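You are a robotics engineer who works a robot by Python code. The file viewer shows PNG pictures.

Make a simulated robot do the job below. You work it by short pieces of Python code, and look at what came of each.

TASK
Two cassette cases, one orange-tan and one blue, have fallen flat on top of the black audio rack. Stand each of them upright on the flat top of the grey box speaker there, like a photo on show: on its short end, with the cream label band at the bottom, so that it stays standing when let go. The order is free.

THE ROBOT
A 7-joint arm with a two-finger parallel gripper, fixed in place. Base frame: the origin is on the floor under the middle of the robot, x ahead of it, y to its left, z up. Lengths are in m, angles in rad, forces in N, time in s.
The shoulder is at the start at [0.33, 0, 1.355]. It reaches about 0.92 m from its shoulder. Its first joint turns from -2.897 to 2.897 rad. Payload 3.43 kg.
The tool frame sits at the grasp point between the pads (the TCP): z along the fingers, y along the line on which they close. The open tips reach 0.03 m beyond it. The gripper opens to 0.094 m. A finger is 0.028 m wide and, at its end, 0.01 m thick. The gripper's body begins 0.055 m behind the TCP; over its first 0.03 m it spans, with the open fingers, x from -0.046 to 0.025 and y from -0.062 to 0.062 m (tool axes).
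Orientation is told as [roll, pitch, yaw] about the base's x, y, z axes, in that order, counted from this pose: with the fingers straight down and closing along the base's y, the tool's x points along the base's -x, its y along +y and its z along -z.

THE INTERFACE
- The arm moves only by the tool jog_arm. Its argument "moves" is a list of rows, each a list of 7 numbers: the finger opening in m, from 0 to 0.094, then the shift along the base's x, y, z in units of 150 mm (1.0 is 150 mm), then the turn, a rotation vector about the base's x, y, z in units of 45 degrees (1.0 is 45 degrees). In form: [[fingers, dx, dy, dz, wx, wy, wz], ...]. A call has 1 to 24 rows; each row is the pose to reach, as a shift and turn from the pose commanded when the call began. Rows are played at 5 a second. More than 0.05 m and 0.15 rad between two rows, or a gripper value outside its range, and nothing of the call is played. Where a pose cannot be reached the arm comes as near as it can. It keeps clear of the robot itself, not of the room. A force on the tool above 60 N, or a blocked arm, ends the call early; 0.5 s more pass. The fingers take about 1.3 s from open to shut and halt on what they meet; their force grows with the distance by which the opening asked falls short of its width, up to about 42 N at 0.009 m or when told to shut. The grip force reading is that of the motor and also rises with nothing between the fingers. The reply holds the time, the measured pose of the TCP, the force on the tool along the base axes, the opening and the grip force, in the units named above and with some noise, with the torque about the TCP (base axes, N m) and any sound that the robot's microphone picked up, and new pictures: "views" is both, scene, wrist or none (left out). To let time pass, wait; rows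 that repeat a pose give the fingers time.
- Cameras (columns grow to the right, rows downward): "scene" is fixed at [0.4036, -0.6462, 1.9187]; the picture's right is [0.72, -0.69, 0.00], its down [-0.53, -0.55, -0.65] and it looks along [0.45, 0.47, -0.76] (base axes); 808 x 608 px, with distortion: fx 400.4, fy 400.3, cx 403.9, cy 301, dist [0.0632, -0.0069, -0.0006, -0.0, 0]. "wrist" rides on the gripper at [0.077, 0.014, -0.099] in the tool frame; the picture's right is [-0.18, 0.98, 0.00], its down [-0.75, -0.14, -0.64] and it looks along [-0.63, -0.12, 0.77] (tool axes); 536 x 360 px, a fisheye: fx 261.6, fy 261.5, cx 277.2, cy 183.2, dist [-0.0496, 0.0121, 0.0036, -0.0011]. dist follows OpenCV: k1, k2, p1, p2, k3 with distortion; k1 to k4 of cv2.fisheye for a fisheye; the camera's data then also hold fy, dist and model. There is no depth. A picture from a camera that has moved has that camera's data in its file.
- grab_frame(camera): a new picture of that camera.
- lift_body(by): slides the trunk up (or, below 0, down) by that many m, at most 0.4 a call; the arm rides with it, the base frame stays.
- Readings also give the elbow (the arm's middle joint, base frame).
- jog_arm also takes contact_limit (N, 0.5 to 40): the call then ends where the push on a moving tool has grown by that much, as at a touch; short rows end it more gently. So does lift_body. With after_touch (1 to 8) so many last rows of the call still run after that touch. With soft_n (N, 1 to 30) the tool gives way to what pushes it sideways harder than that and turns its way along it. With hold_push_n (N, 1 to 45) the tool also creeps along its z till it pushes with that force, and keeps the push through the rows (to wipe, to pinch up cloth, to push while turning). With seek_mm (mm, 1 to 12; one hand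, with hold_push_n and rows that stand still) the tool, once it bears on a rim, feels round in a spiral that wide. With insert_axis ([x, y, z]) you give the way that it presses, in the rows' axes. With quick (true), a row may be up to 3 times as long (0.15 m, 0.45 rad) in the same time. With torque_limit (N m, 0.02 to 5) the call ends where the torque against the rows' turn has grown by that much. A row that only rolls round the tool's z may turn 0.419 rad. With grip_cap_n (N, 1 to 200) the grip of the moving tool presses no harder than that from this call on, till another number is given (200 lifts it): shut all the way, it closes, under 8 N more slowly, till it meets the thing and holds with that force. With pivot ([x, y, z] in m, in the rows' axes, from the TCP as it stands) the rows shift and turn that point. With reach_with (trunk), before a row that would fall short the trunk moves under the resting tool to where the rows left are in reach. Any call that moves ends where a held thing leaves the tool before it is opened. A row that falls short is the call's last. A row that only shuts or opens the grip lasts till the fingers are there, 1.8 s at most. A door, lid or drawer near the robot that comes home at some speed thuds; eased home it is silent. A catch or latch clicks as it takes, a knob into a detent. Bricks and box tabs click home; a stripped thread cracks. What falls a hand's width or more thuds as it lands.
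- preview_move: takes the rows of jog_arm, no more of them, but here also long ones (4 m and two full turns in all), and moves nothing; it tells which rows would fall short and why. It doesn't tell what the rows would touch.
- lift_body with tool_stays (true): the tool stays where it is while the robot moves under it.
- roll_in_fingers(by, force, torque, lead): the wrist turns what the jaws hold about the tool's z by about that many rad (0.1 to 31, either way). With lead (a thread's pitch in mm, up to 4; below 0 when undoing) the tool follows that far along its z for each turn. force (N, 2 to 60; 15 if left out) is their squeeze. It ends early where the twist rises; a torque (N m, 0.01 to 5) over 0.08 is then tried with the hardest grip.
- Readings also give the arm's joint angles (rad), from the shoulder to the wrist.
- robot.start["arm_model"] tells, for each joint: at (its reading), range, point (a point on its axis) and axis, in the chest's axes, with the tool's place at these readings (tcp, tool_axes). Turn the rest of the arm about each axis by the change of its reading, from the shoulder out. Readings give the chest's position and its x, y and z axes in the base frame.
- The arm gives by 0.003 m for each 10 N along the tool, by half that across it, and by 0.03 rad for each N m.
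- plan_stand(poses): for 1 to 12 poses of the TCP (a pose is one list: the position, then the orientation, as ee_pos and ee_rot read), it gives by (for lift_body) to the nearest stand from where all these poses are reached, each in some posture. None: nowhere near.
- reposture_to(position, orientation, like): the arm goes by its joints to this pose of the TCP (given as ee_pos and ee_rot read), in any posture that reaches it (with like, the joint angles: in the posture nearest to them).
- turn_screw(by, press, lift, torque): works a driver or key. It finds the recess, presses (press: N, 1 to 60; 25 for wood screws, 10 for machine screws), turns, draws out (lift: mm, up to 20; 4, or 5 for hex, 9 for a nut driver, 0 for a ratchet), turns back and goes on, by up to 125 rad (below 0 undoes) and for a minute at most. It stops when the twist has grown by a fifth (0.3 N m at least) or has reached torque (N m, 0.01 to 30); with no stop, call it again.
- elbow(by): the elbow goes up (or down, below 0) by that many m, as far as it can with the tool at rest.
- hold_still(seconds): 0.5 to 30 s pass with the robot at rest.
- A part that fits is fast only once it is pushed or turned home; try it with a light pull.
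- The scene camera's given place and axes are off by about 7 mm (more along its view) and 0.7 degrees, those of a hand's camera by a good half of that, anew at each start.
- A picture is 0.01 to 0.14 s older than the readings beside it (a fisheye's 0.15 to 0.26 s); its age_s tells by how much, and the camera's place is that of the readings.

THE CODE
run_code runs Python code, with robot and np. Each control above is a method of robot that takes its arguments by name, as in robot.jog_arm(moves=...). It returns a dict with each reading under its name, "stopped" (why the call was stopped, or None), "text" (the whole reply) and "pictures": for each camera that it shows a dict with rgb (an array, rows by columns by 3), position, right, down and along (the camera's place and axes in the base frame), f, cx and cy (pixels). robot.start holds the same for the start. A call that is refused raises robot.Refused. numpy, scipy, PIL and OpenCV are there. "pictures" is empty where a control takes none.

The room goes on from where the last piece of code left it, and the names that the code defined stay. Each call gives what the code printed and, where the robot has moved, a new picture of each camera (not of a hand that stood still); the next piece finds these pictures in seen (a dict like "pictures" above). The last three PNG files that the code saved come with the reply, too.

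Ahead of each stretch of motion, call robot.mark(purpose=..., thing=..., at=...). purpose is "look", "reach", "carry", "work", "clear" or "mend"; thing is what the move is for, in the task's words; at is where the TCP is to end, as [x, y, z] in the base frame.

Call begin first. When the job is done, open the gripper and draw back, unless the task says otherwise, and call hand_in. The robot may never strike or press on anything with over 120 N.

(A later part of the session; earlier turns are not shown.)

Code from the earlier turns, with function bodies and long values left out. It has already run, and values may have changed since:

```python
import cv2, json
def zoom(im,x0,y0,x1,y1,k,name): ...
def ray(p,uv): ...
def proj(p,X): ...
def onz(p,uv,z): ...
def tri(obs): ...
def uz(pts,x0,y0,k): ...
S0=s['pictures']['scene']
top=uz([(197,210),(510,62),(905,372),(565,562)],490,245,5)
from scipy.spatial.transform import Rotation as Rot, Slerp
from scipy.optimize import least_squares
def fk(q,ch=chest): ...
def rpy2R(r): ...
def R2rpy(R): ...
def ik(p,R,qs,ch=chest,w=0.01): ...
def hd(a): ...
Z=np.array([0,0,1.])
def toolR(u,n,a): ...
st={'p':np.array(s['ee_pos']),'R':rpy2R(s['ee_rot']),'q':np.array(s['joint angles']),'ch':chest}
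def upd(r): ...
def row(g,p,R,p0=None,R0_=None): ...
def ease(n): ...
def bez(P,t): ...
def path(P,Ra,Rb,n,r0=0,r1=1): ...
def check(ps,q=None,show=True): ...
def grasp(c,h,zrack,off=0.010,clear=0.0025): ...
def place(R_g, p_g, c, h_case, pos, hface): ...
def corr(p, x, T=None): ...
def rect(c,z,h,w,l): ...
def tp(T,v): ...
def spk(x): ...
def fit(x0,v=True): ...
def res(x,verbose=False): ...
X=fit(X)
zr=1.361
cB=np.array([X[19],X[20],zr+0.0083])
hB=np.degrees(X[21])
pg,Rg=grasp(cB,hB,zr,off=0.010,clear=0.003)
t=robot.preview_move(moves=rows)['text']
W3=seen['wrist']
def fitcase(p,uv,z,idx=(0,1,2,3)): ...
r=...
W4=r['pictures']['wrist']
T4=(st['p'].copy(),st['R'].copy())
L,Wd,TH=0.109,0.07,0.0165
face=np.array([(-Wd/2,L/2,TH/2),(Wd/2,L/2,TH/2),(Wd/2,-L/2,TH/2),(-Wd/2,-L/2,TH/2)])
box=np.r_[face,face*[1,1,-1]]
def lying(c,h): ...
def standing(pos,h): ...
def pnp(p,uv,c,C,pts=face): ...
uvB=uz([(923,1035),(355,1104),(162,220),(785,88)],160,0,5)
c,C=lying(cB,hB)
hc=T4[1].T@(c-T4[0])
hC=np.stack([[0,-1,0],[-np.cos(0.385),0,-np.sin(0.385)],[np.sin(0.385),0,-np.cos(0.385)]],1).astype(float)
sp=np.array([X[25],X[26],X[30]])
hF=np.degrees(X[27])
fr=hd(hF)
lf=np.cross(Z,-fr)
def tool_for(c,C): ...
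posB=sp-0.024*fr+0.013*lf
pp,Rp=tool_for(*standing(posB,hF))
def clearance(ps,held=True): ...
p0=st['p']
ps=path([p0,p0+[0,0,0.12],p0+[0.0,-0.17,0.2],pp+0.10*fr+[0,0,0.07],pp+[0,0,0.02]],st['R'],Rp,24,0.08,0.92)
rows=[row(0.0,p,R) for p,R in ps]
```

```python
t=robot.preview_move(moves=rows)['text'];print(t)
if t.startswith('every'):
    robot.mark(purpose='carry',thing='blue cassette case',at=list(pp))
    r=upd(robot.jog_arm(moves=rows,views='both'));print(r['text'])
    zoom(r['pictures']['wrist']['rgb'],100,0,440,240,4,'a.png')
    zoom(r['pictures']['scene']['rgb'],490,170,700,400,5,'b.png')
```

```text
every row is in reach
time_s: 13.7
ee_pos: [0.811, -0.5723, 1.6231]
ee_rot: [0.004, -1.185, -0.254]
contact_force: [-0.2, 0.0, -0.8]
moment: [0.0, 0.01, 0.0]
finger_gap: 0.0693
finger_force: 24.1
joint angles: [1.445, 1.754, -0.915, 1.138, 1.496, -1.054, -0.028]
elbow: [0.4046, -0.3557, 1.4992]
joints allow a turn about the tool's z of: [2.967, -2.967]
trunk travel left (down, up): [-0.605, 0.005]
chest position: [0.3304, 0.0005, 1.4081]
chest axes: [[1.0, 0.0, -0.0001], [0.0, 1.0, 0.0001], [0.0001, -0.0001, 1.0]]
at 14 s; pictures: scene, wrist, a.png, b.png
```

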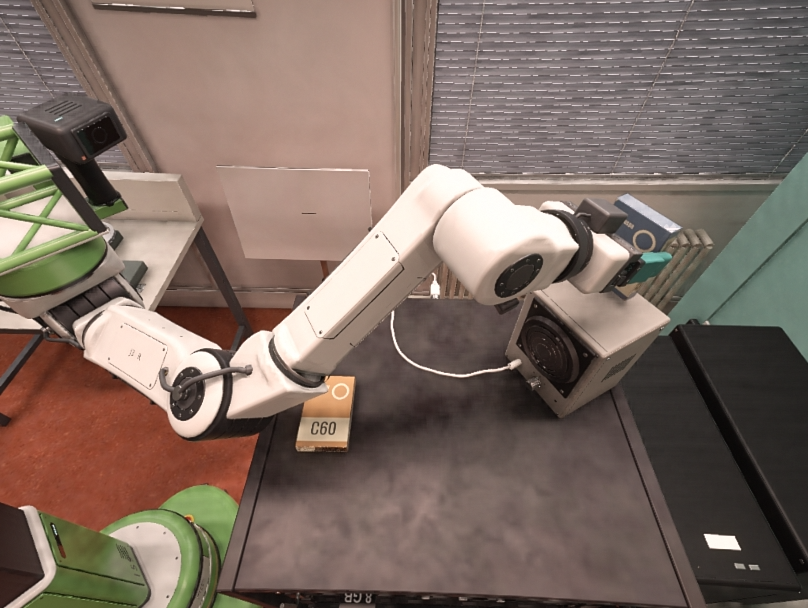

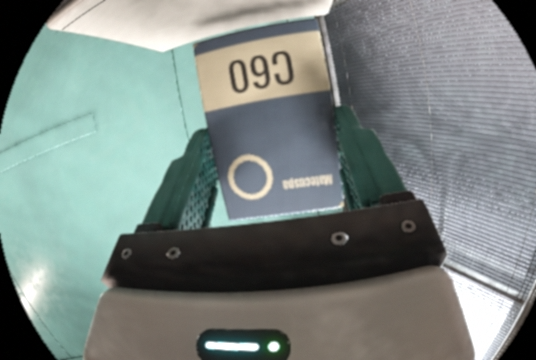

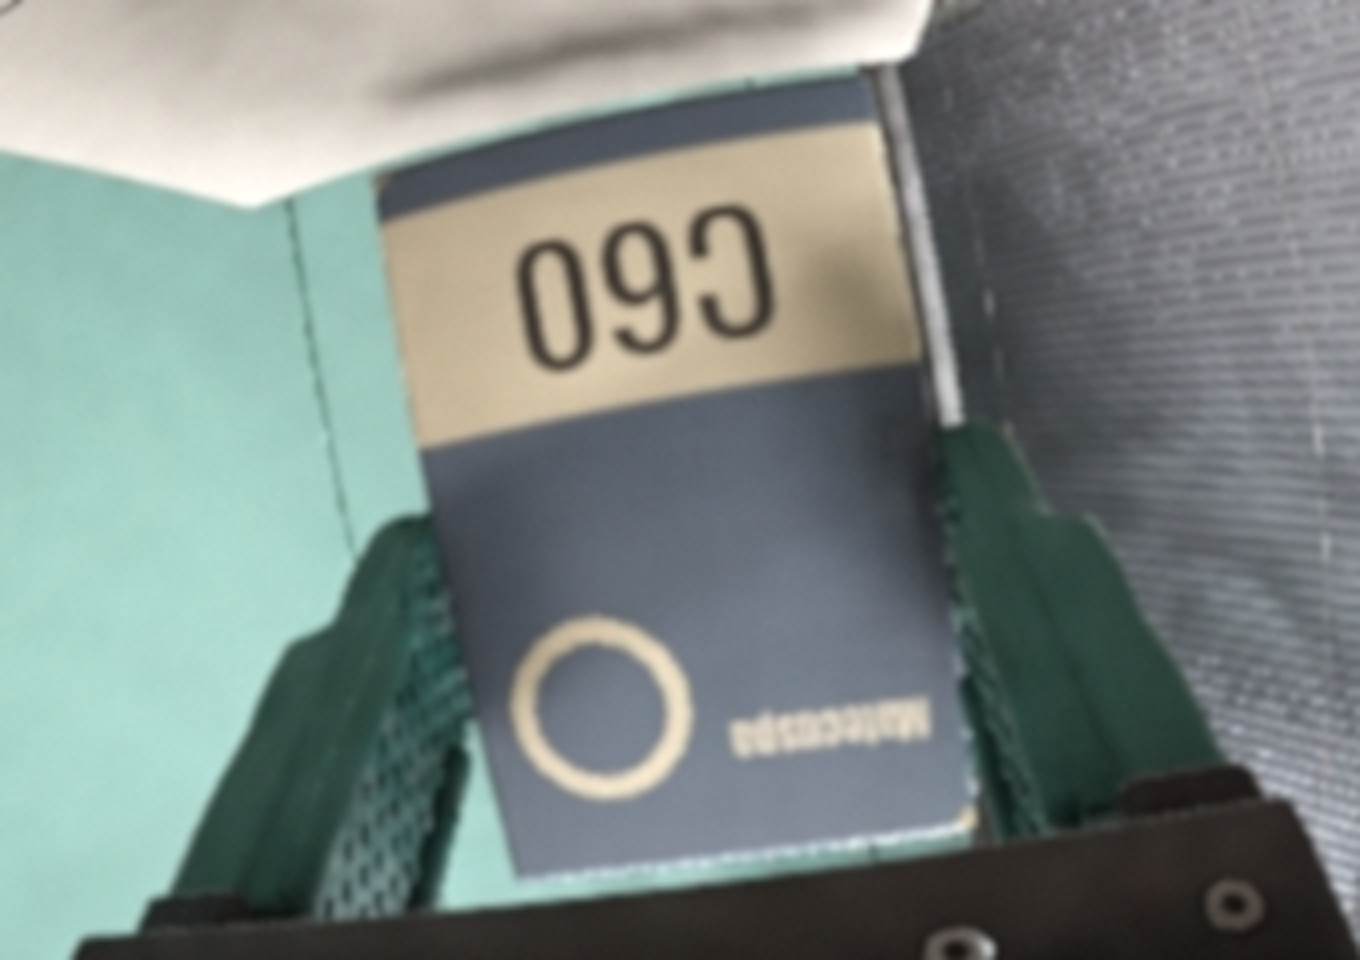

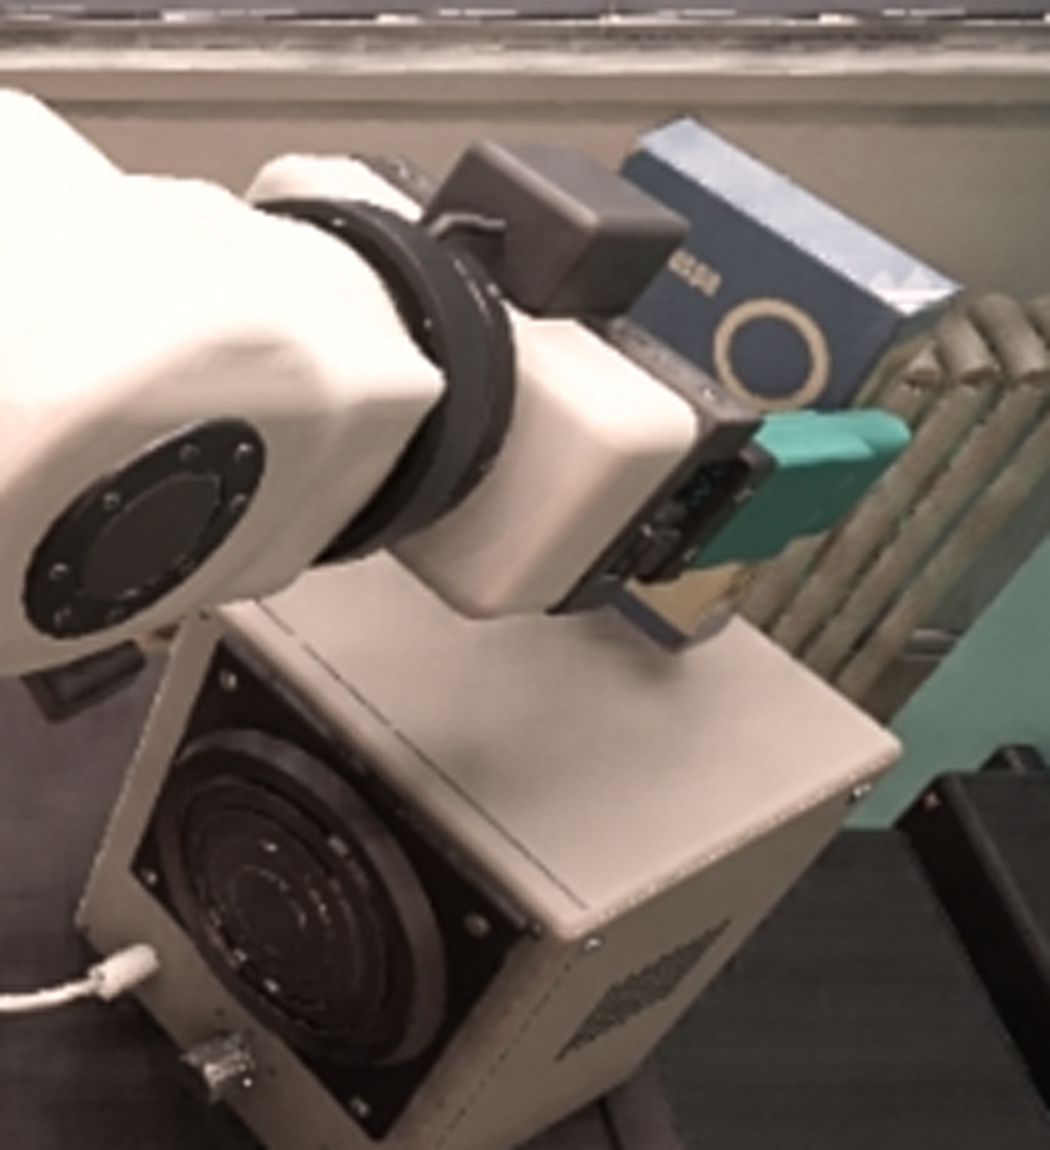

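```python
W5=r['pictures']['wrist'];S5=r['pictures']['scene'];T5=(st['p'].copy(),st['R'].copy())
Kt=spk(X[25:30])+Z*X[30]
def zz(uv,x0,y0,k): return ((np.array(uv)-[x0,y0]+0.5)*k-0.5).round(0)
print(zz(proj(corr(W5,X[6:12]),Kt),100,0,4))
cs_=tp(T5,hc+box@hC.T);print(cs_)
print(zz(proj(corr(S5,X[:6]),cs_),490,170,5))
print(zz(proj(corr(W5,X[6:12]),cs_[:4]),100,0,4))
for uv,k in (((250,210),2),((915,60),1)):
    print(tri([(corr(W5,X[6:12]),uz(uv,100,0,4)),(corr(S0,X[:6]),top[k])]),Kt[k])
print(tri([(corr(W5,X[6:12]),uz((372,180),100,0,4)),(corr(S5,X[:6]),uz((682,652),490,170,5))]))
print(tri([(corr(W5,X[6:12]),uz((518,880),100,0,4)),(corr(S5,X[:6]),uz((905,315),490,170,5))]))
print(tri([(corr(W5,X[6:12]),uz((980,826),100,0,4)),(corr(S5,X[:6]),uz((640,140),490,170,5))]))
```

```text
[[1057. -381.]
 [ 911.   34.]
 [ 241.  190.]
 [-232.   76.]]
[[ 0.8379 -0.5431  1.6592]
 [ 0.8206 -0.6109  1.6591]
 [ 0.8206 -0.6108  1.5501]
 [ 0.8379 -0.5429  1.5502]
 [ 0.8539 -0.5472  1.6592]
 [ 0.8366 -0.615   1.6591]
 [ 0.8366 -0.6148  1.5501]
 [ 0.8539 -0.547   1.5502]]
[[646. 117.]
 [926. 294.]
 [686. 645.]
 [469. 470.]
 [699.  95.]
 [982. 267.]
 [733. 620.]
 [515. 448.]]
[[978. 847.]
 [514. 905.]
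 [362. 186.]
 [866.  79.]]
(array([ 0.8492, -0.6594,  1.5328]), [array([-2.1, -1.4]), array([ 0.4, -1.7])]) [ 0.8502 -0.6601  1.5292]
(array([ 0.8747, -0.5391,  1.5362]), [array([-1.1, -0.4]), array([-0.2, -0.5])]) [ 0.8816 -0.5386  1.5292]
(array([ 0.8212, -0.6104,  1.5485]), [array([-1.8, -1.2]), array([ 0.1, -1. ])])
(array([ 0.82  , -0.6094,  1.6541]), [array([-1.4, -0.5]), array([-0.4, -0.8])])
(array([ 0.8367, -0.5435,  1.6549]), [array([-1.8, -0.5]), array([-0.8, -0.6])])
at 14 s; pictures: none, as the robot has not moved
```

```python
robot.mark(purpose='carry',thing='blue cassette case',at=list(pp))
dz=np.r_[0.004,0.008,0.011,0.013,0.013+0.0012*np.arange(1,13)]
rows=[[0.0,0,0,-d/0.15,0,0,0] for d in dz]
r=upd(robot.jog_arm(moves=rows,contact_limit=2.5,views='both'));print(r['text'])
zoom(r['pictures']['wrist']['rgb'],100,0,440,240,4,'a.png')
zoom(r['pictures']['scene']['rgb'],490,170,700,400,5,'b.png')
```

```text
time_s: 15.5
ee_pos: [0.8128, -0.5719, 1.6074]
ee_rot: [-0.001, -1.186, -0.252]
contact_force: [-0.7, 0.2, 1.4]
moment: [0.03, -0.03, 0.01]
finger_gap: 0.0693
finger_force: 25.0
joint angles: [1.466, 1.726, -0.935, 1.189, 1.484, -1.03, -0.007]
elbow: [0.4001, -0.3604, 1.4927]
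joints allow a turn about the tool's z of: [2.967, -2.967]
trunk travel left (down, up): [-0.607, 0.003]
chest position: [0.3311, 0.0002, 1.4111]
chest axes: [[1.0, 0.0, -0.0001], [0.0, 1.0, 0.0001], [0.0001, -0.0001, 1.0]]
stopped in row 6: the force on the tool changed by as much as was asked; the commanded pose now lies on the row's line, as far along as the tool got
at 16 s; pictures: scene, wrist, a.png, b.png
```

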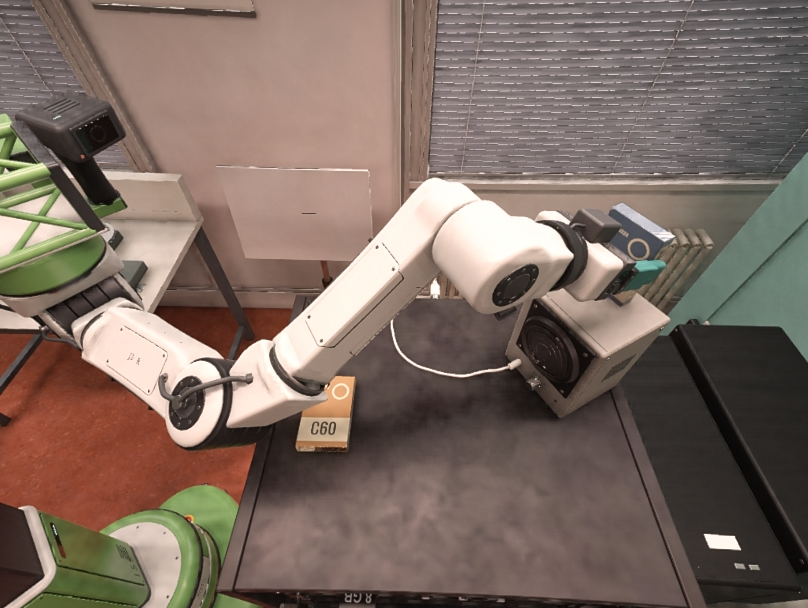

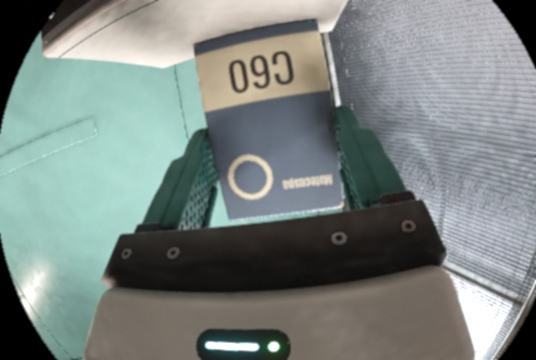

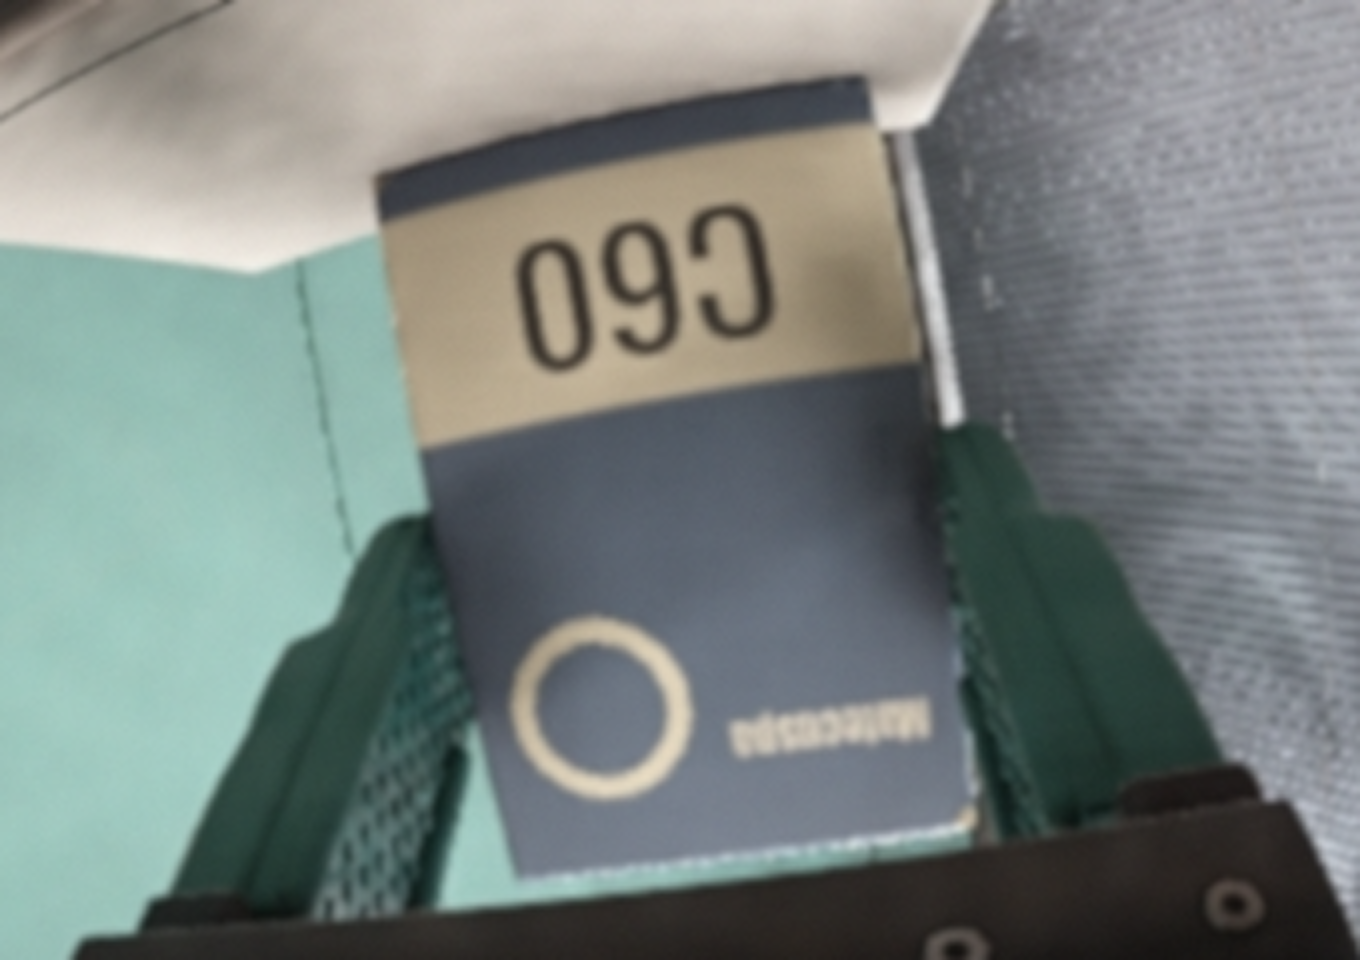

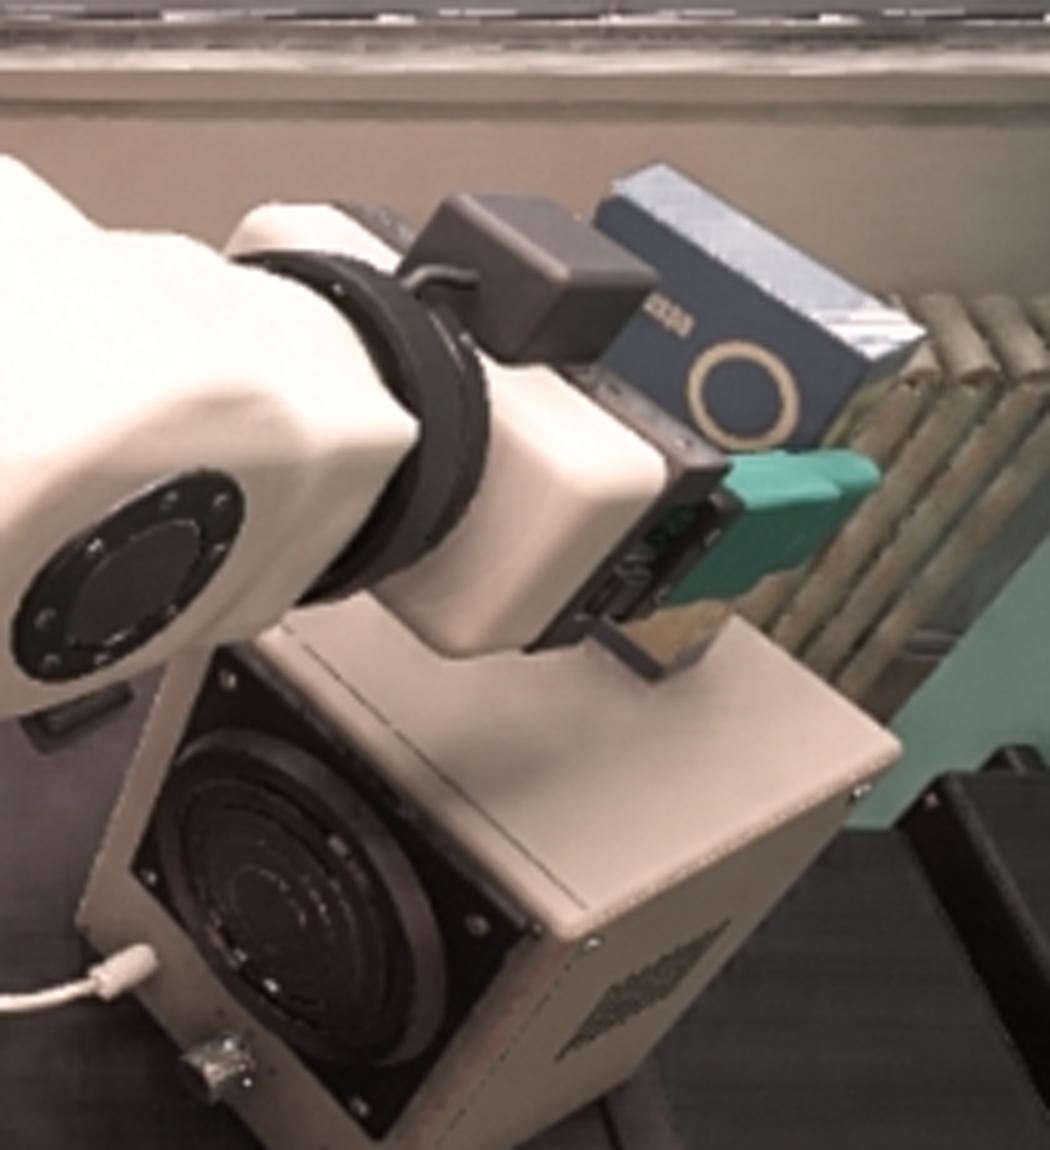

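```python
zs=sp[2]+(st['p'][2]-pp[2]);print('speaker top',zs);ppB=st['p'].copy()
back=st['p']-0.045*st['R'][:,2]
robot.mark(purpose='clear',thing='blue cassette case',at=list(back))
rows=[[0.094,0,0,0,0,0,0]]+[row(0.094,st['p']+(back-st['p'])*t,st['R']) for t in (0.1,0.3,0.55,0.8,1.0)]
r=upd(robot.jog_arm(moves=rows,views='both'));print(r['text'])
zoom(r['pictures']['wrist']['rgb'],100,0,440,240,4,'a.png')
zoom(r['pictures']['scene']['rgb'],490,170,700,400,5,'b.png')
```

```text
speaker top 1.5344789187333034
time_s: 17.5
ee_pos: [0.7717, -0.5604, 1.6264]
ee_rot: [-0.001, -1.186, -0.252]
contact_force: [-0.8, -0.4, -0.1]
moment: [0.02, -0.02, 0.01]
finger_gap: 0.0939
finger_force: 0.0
joint angles: [1.56, 1.716, -0.883, 1.314, 1.496, -1.084, 0.042]
elbow: [0.3634, -0.3648, 1.4887]
joints allow a turn about the tool's z of: [2.967, -2.967]
trunk travel left (down, up): [-0.607, 0.003]
chest position: [0.331, 0.0002, 1.4111]
chest axes: [[1.0, 0.0, -0.0001], [0.0, 1.0, 0.0001], [0.0001, -0.0001, 1.0]]
at 18 s; pictures: scene, wrist, a.png, b.png
```

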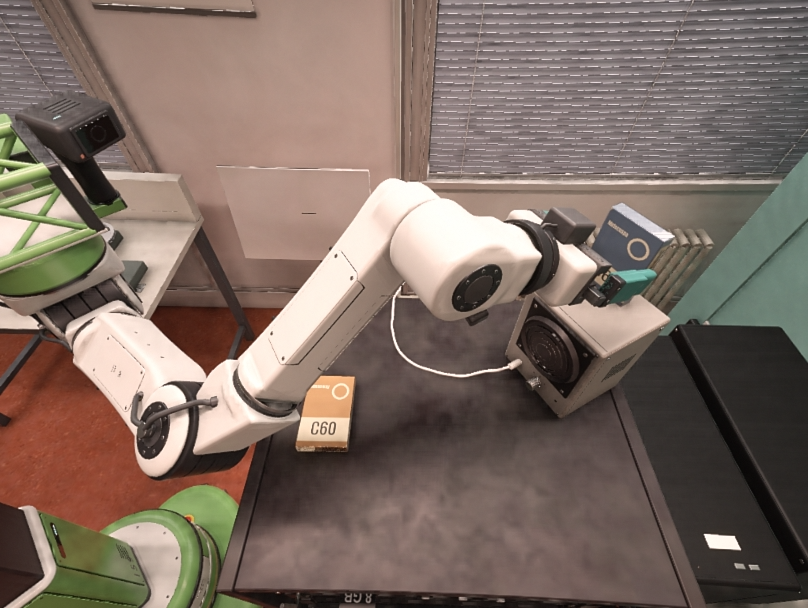

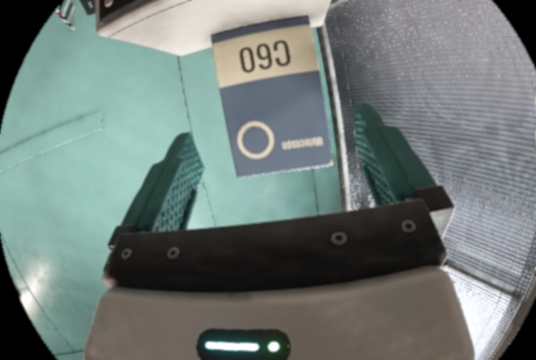

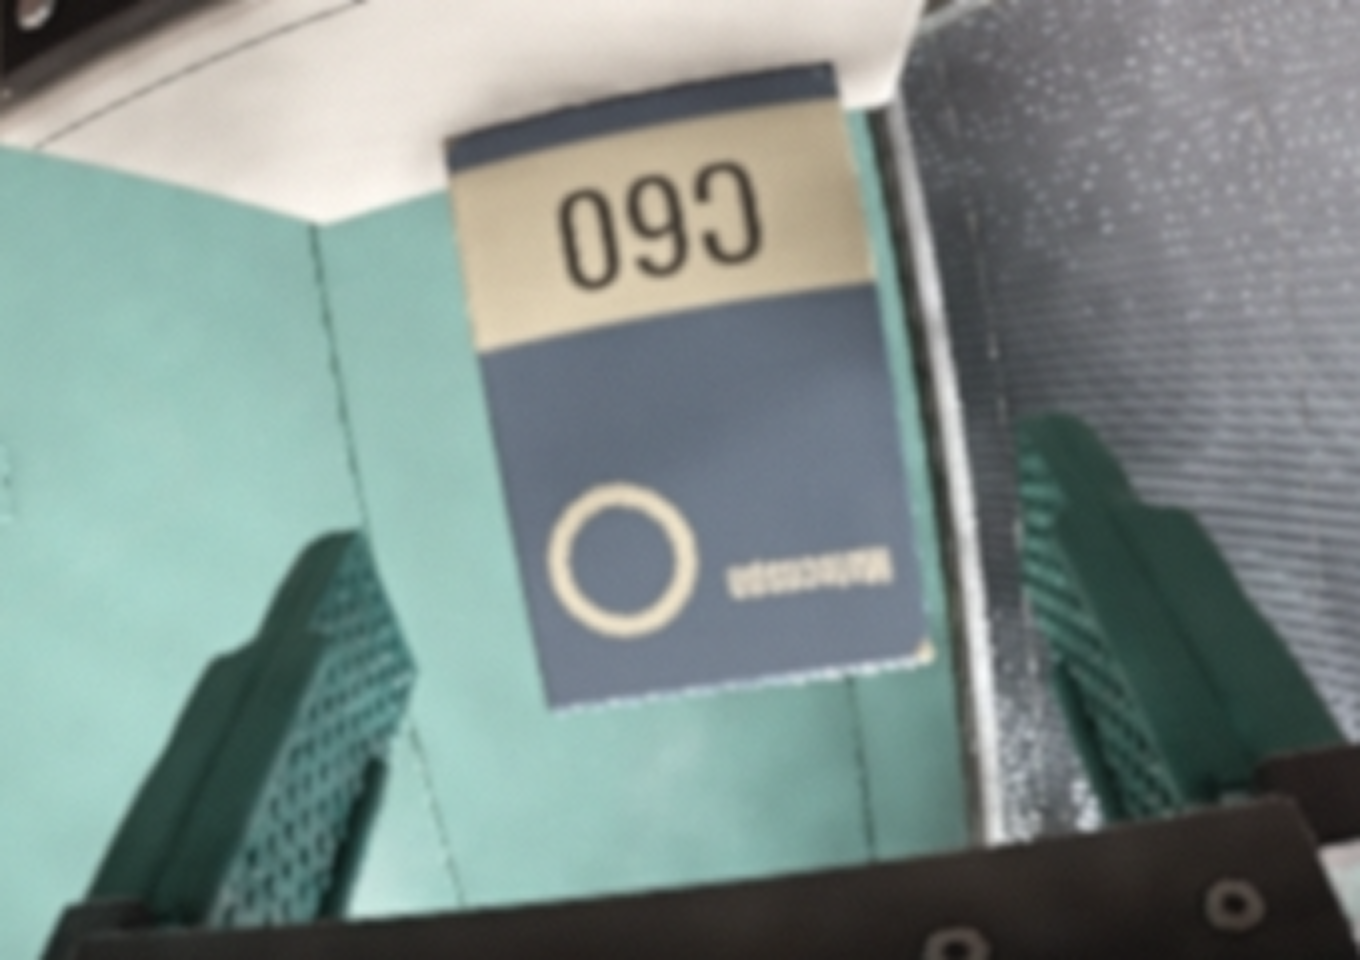

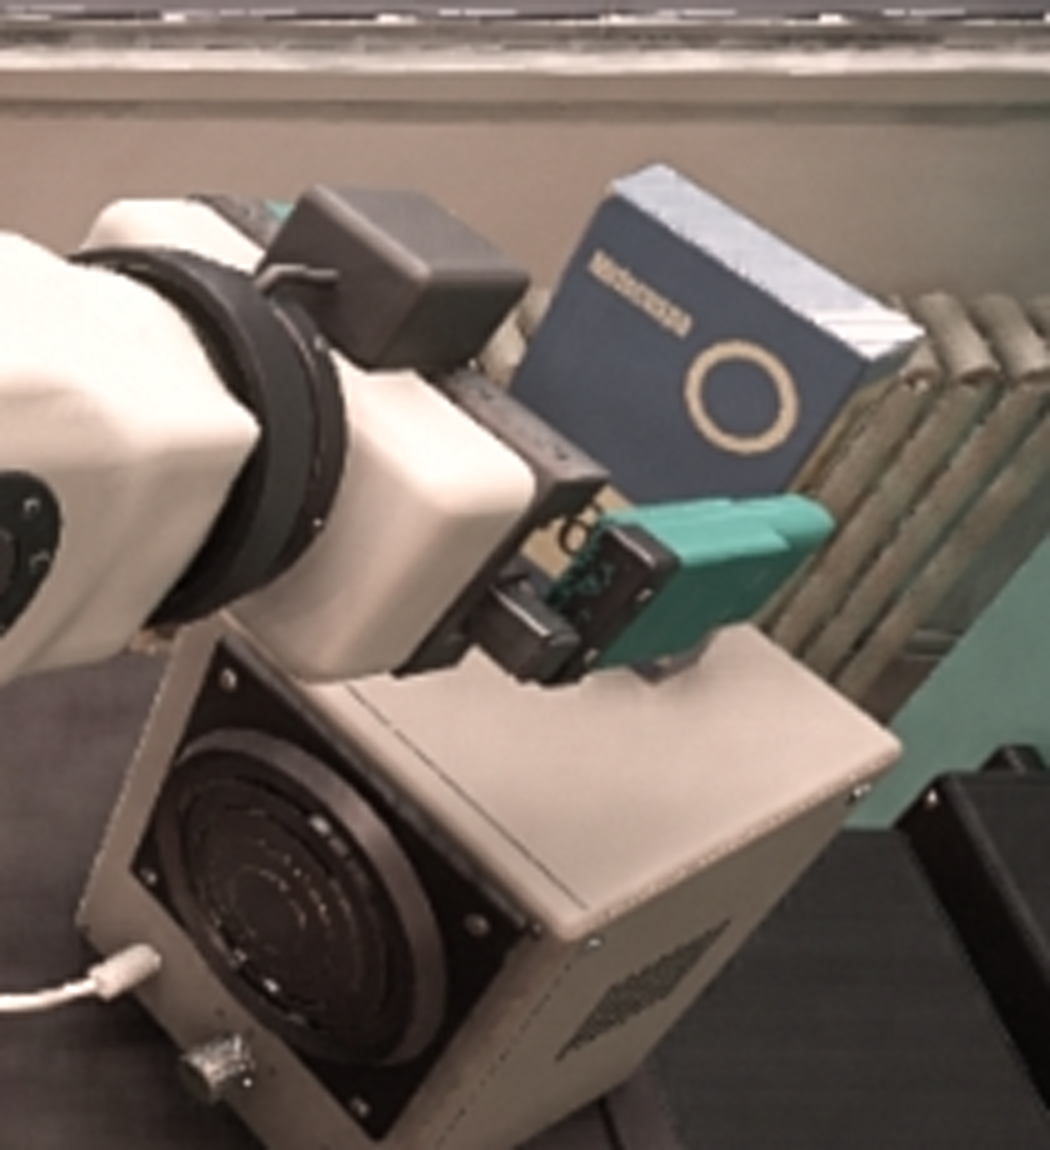

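```python
W6=r['pictures']['wrist'];T6=(st['p'].copy(),st['R'].copy())
cO=np.array([X[22],X[23],zr+0.0083]);hO=np.degrees(X[24])
pg,Rg=grasp(cO,hO,zr,off=0.010,clear=0.0025)
pre=pg+np.array([0,0,0.04])
p0=st['p']
ps=path([p0,p0+0.12*fr+[0,0,0.02],pre+[0.02,-0.03,0.11],pre],st['R'],Rg,22,0.05,0.92)
check(ps);clearance(ps,False)
rows=[row(0.094,p,R) for p,R in ps]
t=robot.preview_move(moves=rows+[row(0.094,pg,Rg)])['text'];print(t)
```

```text
[ 0.765 -0.559  1.627] [ 1.58  1.71 -0.88  1.34  1.5  -1.09  0.05] 0.0 [ 0.357 -0.364  1.488] [0 0]
[ 0.755 -0.556  1.628] [ 1.6   1.71 -0.87  1.37  1.5  -1.1   0.07] 0.0 [ 0.348 -0.365  1.486] [0.01 0.  ]
[ 0.744 -0.551  1.629] [ 1.62  1.73 -0.86  1.37  1.55 -1.16  0.01] 0.0 [ 0.342 -0.363  1.494] [0.013 0.064]
[ 0.73  -0.546  1.629] [ 1.63  1.75 -0.85  1.35  1.6  -1.24 -0.05] 0.0 [ 0.336 -0.361  1.503] [0.015 0.083]
[ 0.714 -0.539  1.627] [ 1.65  1.78 -0.85  1.35  1.65 -1.32 -0.11] 0.0 [ 0.33  -0.359  1.513] [0.017 0.093]
[ 0.697 -0.53   1.624] [ 1.67  1.81 -0.84  1.35  1.69 -1.41 -0.17] 0.0 [ 0.323 -0.356  1.522] [0.019 0.103]
[ 0.68  -0.52   1.619] [ 1.69  1.83 -0.85  1.36  1.73 -1.5  -0.23] 0.0 [ 0.316 -0.353  1.53 ] [0.021 0.11 ]
[ 0.661 -0.508  1.612] [ 1.72  1.85 -0.85  1.38  1.77 -1.58 -0.28] 0.0 [ 0.307 -0.35   1.537] [0.023 0.116]
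[ 0.643 -0.496  1.603] [ 1.75  1.87 -0.86  1.42  1.8  -1.66 -0.32] 0.0 [ 0.298 -0.347  1.543] [0.024 0.121]
[ 0.624 -0.482  1.593] [ 1.77  1.88 -0.87  1.47  1.83 -1.74 -0.36] 0.0 [ 0.289 -0.345  1.547] [0.025 0.124]
[ 0.607 -0.469  1.58 ] [ 1.8   1.89 -0.88  1.53  1.86 -1.81 -0.4 ] 0.0 [ 0.279 -0.342  1.55 ] [0.026 0.126]
[ 0.59  -0.455  1.566] [ 1.83  1.89 -0.9   1.6   1.88 -1.87 -0.43] 0.0 [ 0.27  -0.34   1.551] [0.026 0.126]
[ 0.575 -0.442  1.552] [ 1.86  1.9  -0.92  1.67  1.9  -1.92 -0.46] 0.0 [ 0.262 -0.338  1.553] [0.025 0.124]
[ 0.561 -0.429  1.536] [ 1.88  1.9  -0.94  1.75  1.92 -1.97 -0.48] 0.0 [ 0.255 -0.336  1.553] [0.024 0.121]
[ 0.55  -0.417  1.52 ] [ 1.9   1.91 -0.97  1.83  1.93 -2.01 -0.5 ] 0.0 [ 0.249 -0.334  1.554] [0.023 0.116]
[ 0.54  -0.407  1.505] [ 1.93  1.94 -1.02  1.9   1.94 -2.01 -0.53] 0.0 [ 0.242 -0.329  1.563] [0.021 0.11 ]
[ 0.532 -0.399  1.49 ] [ 1.95  1.97 -1.07  1.97  1.95 -2.01 -0.56] 0.0 [ 0.238 -0.324  1.571] [0.019 0.103]
[ 0.525 -0.392  1.476] [ 1.96  1.99 -1.12  2.03  1.95 -2.01 -0.58] 0.0 [ 0.237 -0.321  1.577] [0.017 0.093]
[ 0.521 -0.386  1.463] [ 1.96  2.01 -1.16  2.08  1.94 -2.01 -0.6 ] 0.0 [ 0.239 -0.318  1.582] [0.015 0.083]
[ 0.517 -0.382  1.452] [ 1.97  1.99 -1.17  2.11  1.93 -1.99 -0.58] 0.0 [ 0.234 -0.319  1.577] [0.012 0.001]
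[ 0.515 -0.379  1.443] [ 1.98  1.98 -1.17  2.14  1.93 -1.98 -0.56] 0.0 [ 0.231 -0.32   1.574] [0.01 0.  ]
[ 0.514 -0.377  1.437] [ 1.98  1.98 -1.18  2.16  1.92 -1.98 -0.55] 0.0 [ 0.229 -0.321  1.571] [0.007 0.   ]
   rack 0.203 spk 0.074;   rack 0.204 spk 0.075;   rack 0.210 spk 0.073;   rack 0.217 spk 0.072;   rack 0.223 spk 0.076;   rack 0.226 spk 0.084;   rack 0.218 spk 0.092;   rack 0.209 spk 0.101;   rack 0.199 spk 0.106;   rack 0.187 spk 0.115;   rack 0.175 spk 0.126;   rack 0.162 spk 0.139;   rack 0.148 spk 0.155;   rack 0.135 spk 0.171;   rack 0.121 spk 0.185;   rack 0.106 spk 0.198;   rack 0.092 spk 0.210;   rack 0.080 spk 0.219;   rack 0.069 spk 0.226;   rack 0.058 spk 0.231;   rack 0.049 spk 0.234;   rack 0.042 spk 0.236;
every row is in reach
at 18 s; pictures: scene, wrist
```

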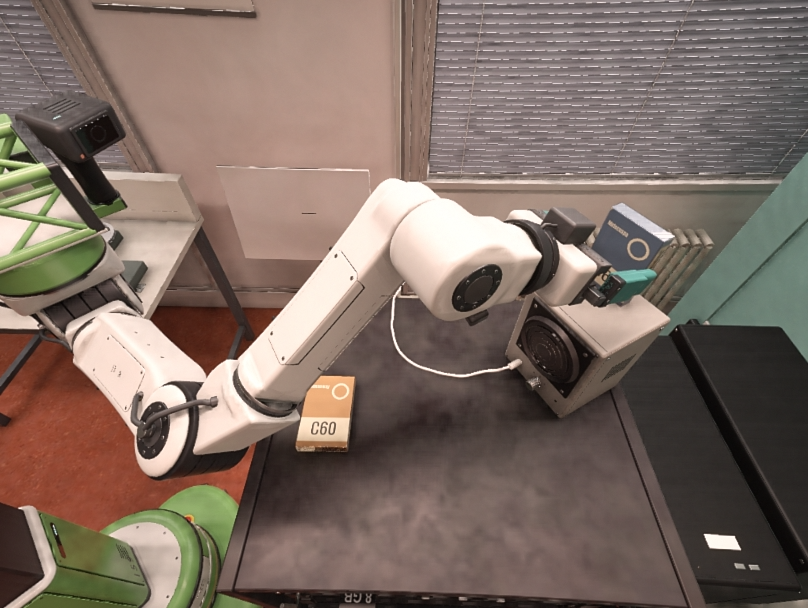

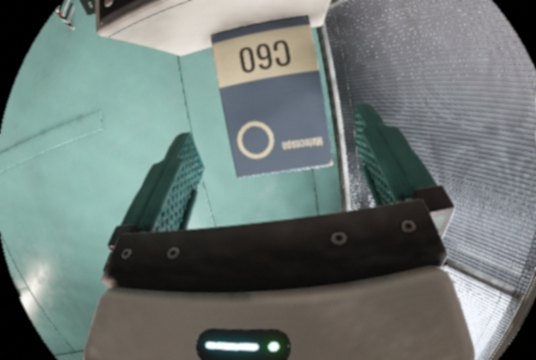

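```python
robot.mark(purpose='reach',thing='orange-tan cassette case',at=list(pg))
r=upd(robot.jog_arm(moves=rows,views='both'));print(r['text']);print(pre,R2rpy(Rg))
zoom(r['pictures']['wrist']['rgb'],160,0,390,230,5,'a.png')
zoom(r['pictures']['scene']['rgb'],260,320,390,470,6,'b.png')
```

```text
time_s: 22.2
ee_pos: [0.5152, -0.3777, 1.4375]
ee_rot: [-0.001, 0.376, 0.785]
contact_force: [0.2, 0.7, -0.3]
moment: [0.0, 0.02, 0.03]
finger_gap: 0.0939
finger_force: 0.2
joint angles: [1.986, 1.993, -1.194, 2.154, 1.927, -1.95, -0.562]
elbow: [0.2285, -0.3167, 1.5763]
joints allow a turn about the tool's z of: [0.524, -2.443]
trunk travel left (down, up): [-0.607, 0.003]
chest position: [0.331, 0.0002, 1.4114]
chest axes: [[1.0, 0.0, -0.0001], [0.0, 1.0, 0.0001], [0.0001, -0.0001, 1.0]]
[ 0.514  -0.377   1.4366] [0.     0.384  0.7856]
at 22 s; pictures: scene, wrist, a.png, b.png
```

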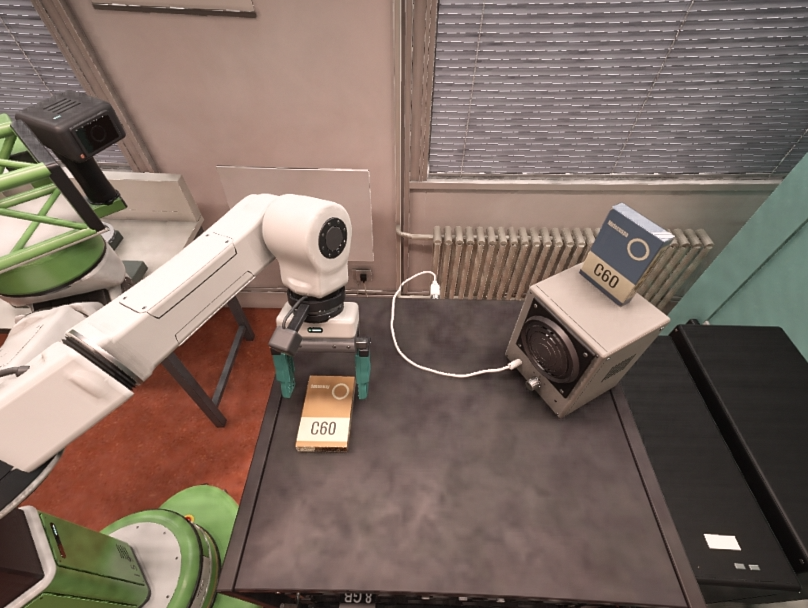

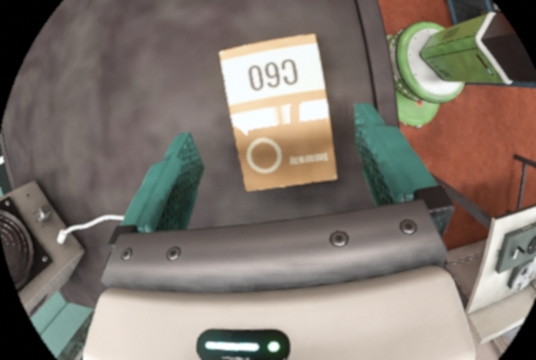

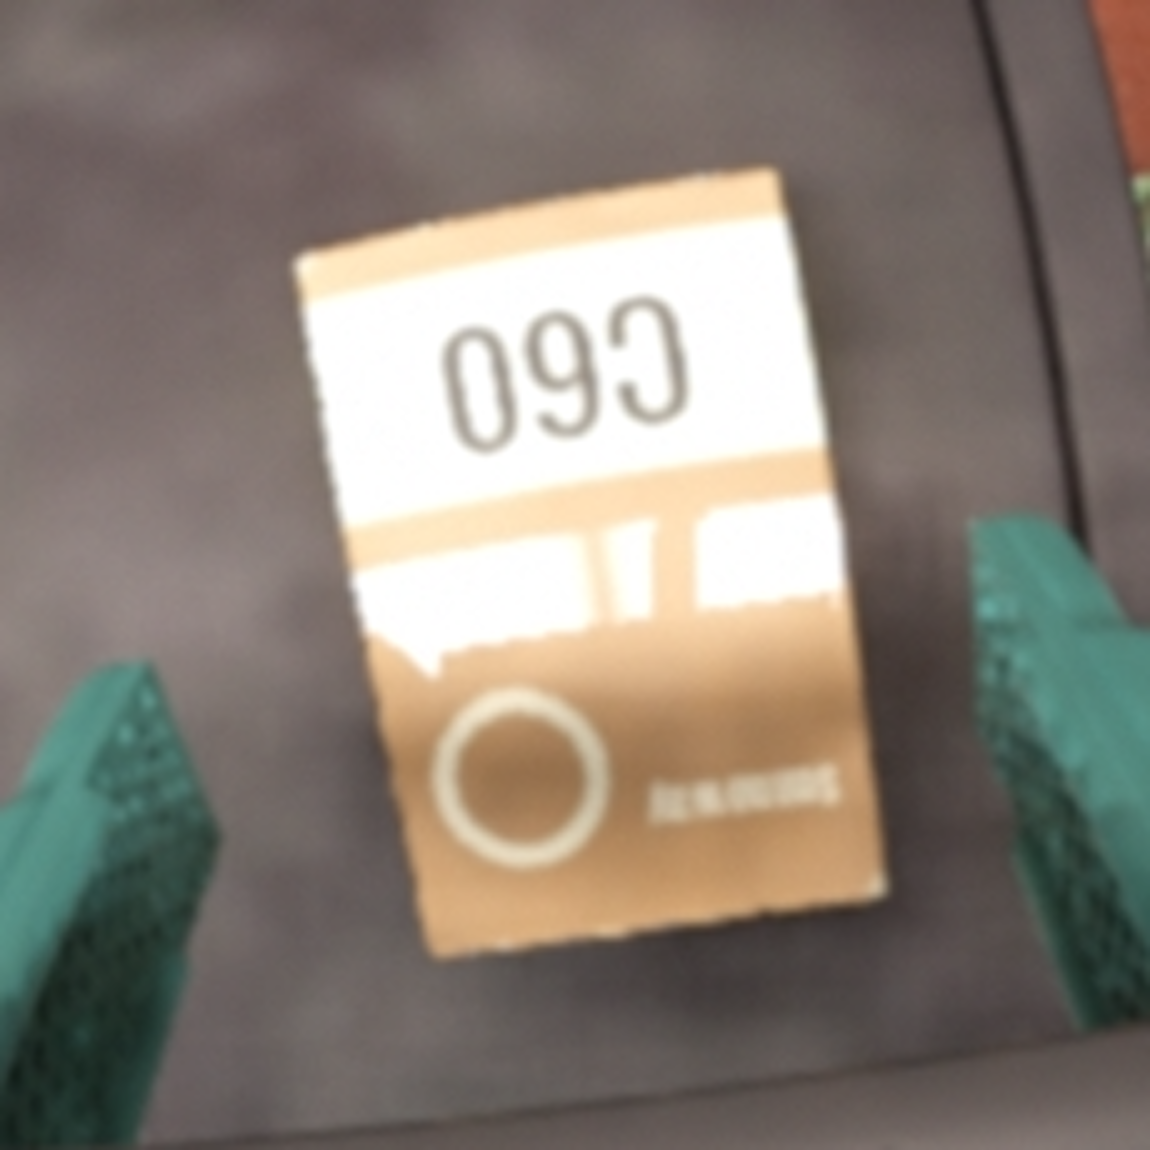

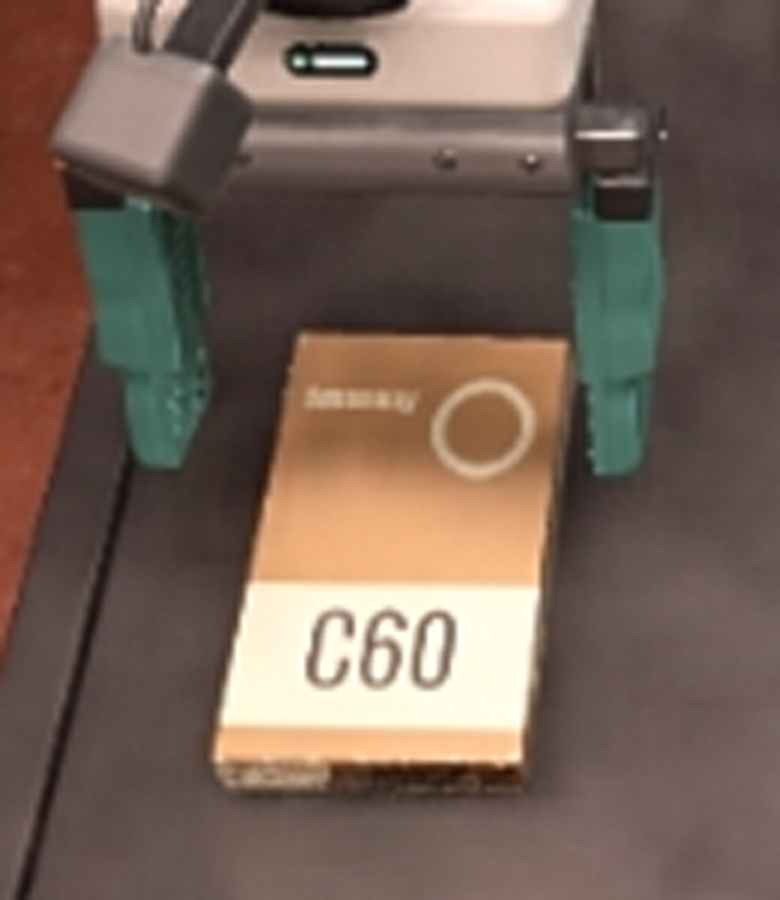

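```python
W7=r['pictures']['wrist'];S7=r['pictures']['scene']
fitcase(W7,uz([(888,897),(432,960),(293,260),(778,167)],160,0,5),1.3765)
pg=pg-[0,0,0.0005]
robot.mark(purpose='reach',thing='orange-tan cassette case',at=list(pg))
ps=path([st['p'],pg+[0,0,0.02],pg],st['R'],Rg,6,0,0.6)
r=upd(robot.jog_arm(moves=[row(0.094,p,R) for p,R in ps],views='both'));print(r['text']);print(pg)
g1=cv2.cvtColor(S7['rgb'],cv2.COLOR_RGB2GRAY);g2=cv2.cvtColor(r['pictures']['scene']['rgb'],cv2.COLOR_RGB2GRAY)
m=cv2.matchTemplate(g2[395:478,275:375],g1[415:458,295:355],cv2.TM_CCOEFF_NORMED);_,mv,_,ml=cv2.minMaxLoc(m);print(mv,ml)
if mv>0.9 and max(abs(ml[0]-20),abs(ml[1]-20))<=1 and r['stopped'] is None and abs(r['contact_force'][2])<3:
    r=upd(robot.jog_arm(moves=[[0.0,0,0,0,0,0,0]],grip_cap_n=25,views='both'));print(r['text'])
zoom(r['pictures']['wrist']['rgb'],160,0,390,230,5,'a.png')
```

```text
[ 0.4972 -0.391   1.3765] [0.0677 0.1051 0.0684 0.1055] 45.009114007897246
time_s: 23.8
ee_pos: [0.5124, -0.377, 1.3943]
ee_rot: [-0.003, 0.388, 0.783]
contact_force: [-1.0, -0.7, 1.0]
moment: [0.04, 0.06, 0.06]
finger_gap: 0.0939
finger_force: 0.1
joint angles: [1.99, 1.944, -1.272, 2.232, 1.855, -1.902, -0.515]
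elbow: [0.2246, -0.3264, 1.5565]
joints allow a turn about the tool's z of: [1.222, -2.443]
trunk travel left (down, up): [-0.607, 0.003]
chest position: [0.3303, -0.0006, 1.4126]
chest axes: [[1.0, 0.0, 0.0], [0.0, 1.0, 0.0], [0.0, 0.0, 1.0]]
[ 0.514  -0.377   1.3961]
0.9990310072898865 (20, 20)
time_s: 25.1
ee_pos: [0.5128, -0.3768, 1.3943]
ee_rot: [-0.001, 0.387, 0.783]
contact_force: [-0.4, 0.5, 1.7]
mean force: [-0.26, 0.09, 1.08]
moment: [-0.03, -0.04, 0.01]
finger_gap: 0.0695
finger_force: 22.3
joint angles: [1.988, 1.943, -1.272, 2.232, 1.855, -1.902, -0.515]
elbow: [0.2246, -0.3264, 1.5565]
joints allow a turn about the tool's z of: [1.222, -2.443]
trunk travel left (down, up): [-0.607, 0.003]
chest position: [0.3304, -0.0006, 1.4125]
chest axes: [[1.0, 0.0, -0.0001], [0.0, 1.0, 0.0001], [0.0001, -0.0001, 1.0]]
at 25 s; pictures: scene, wrist, a.png
```

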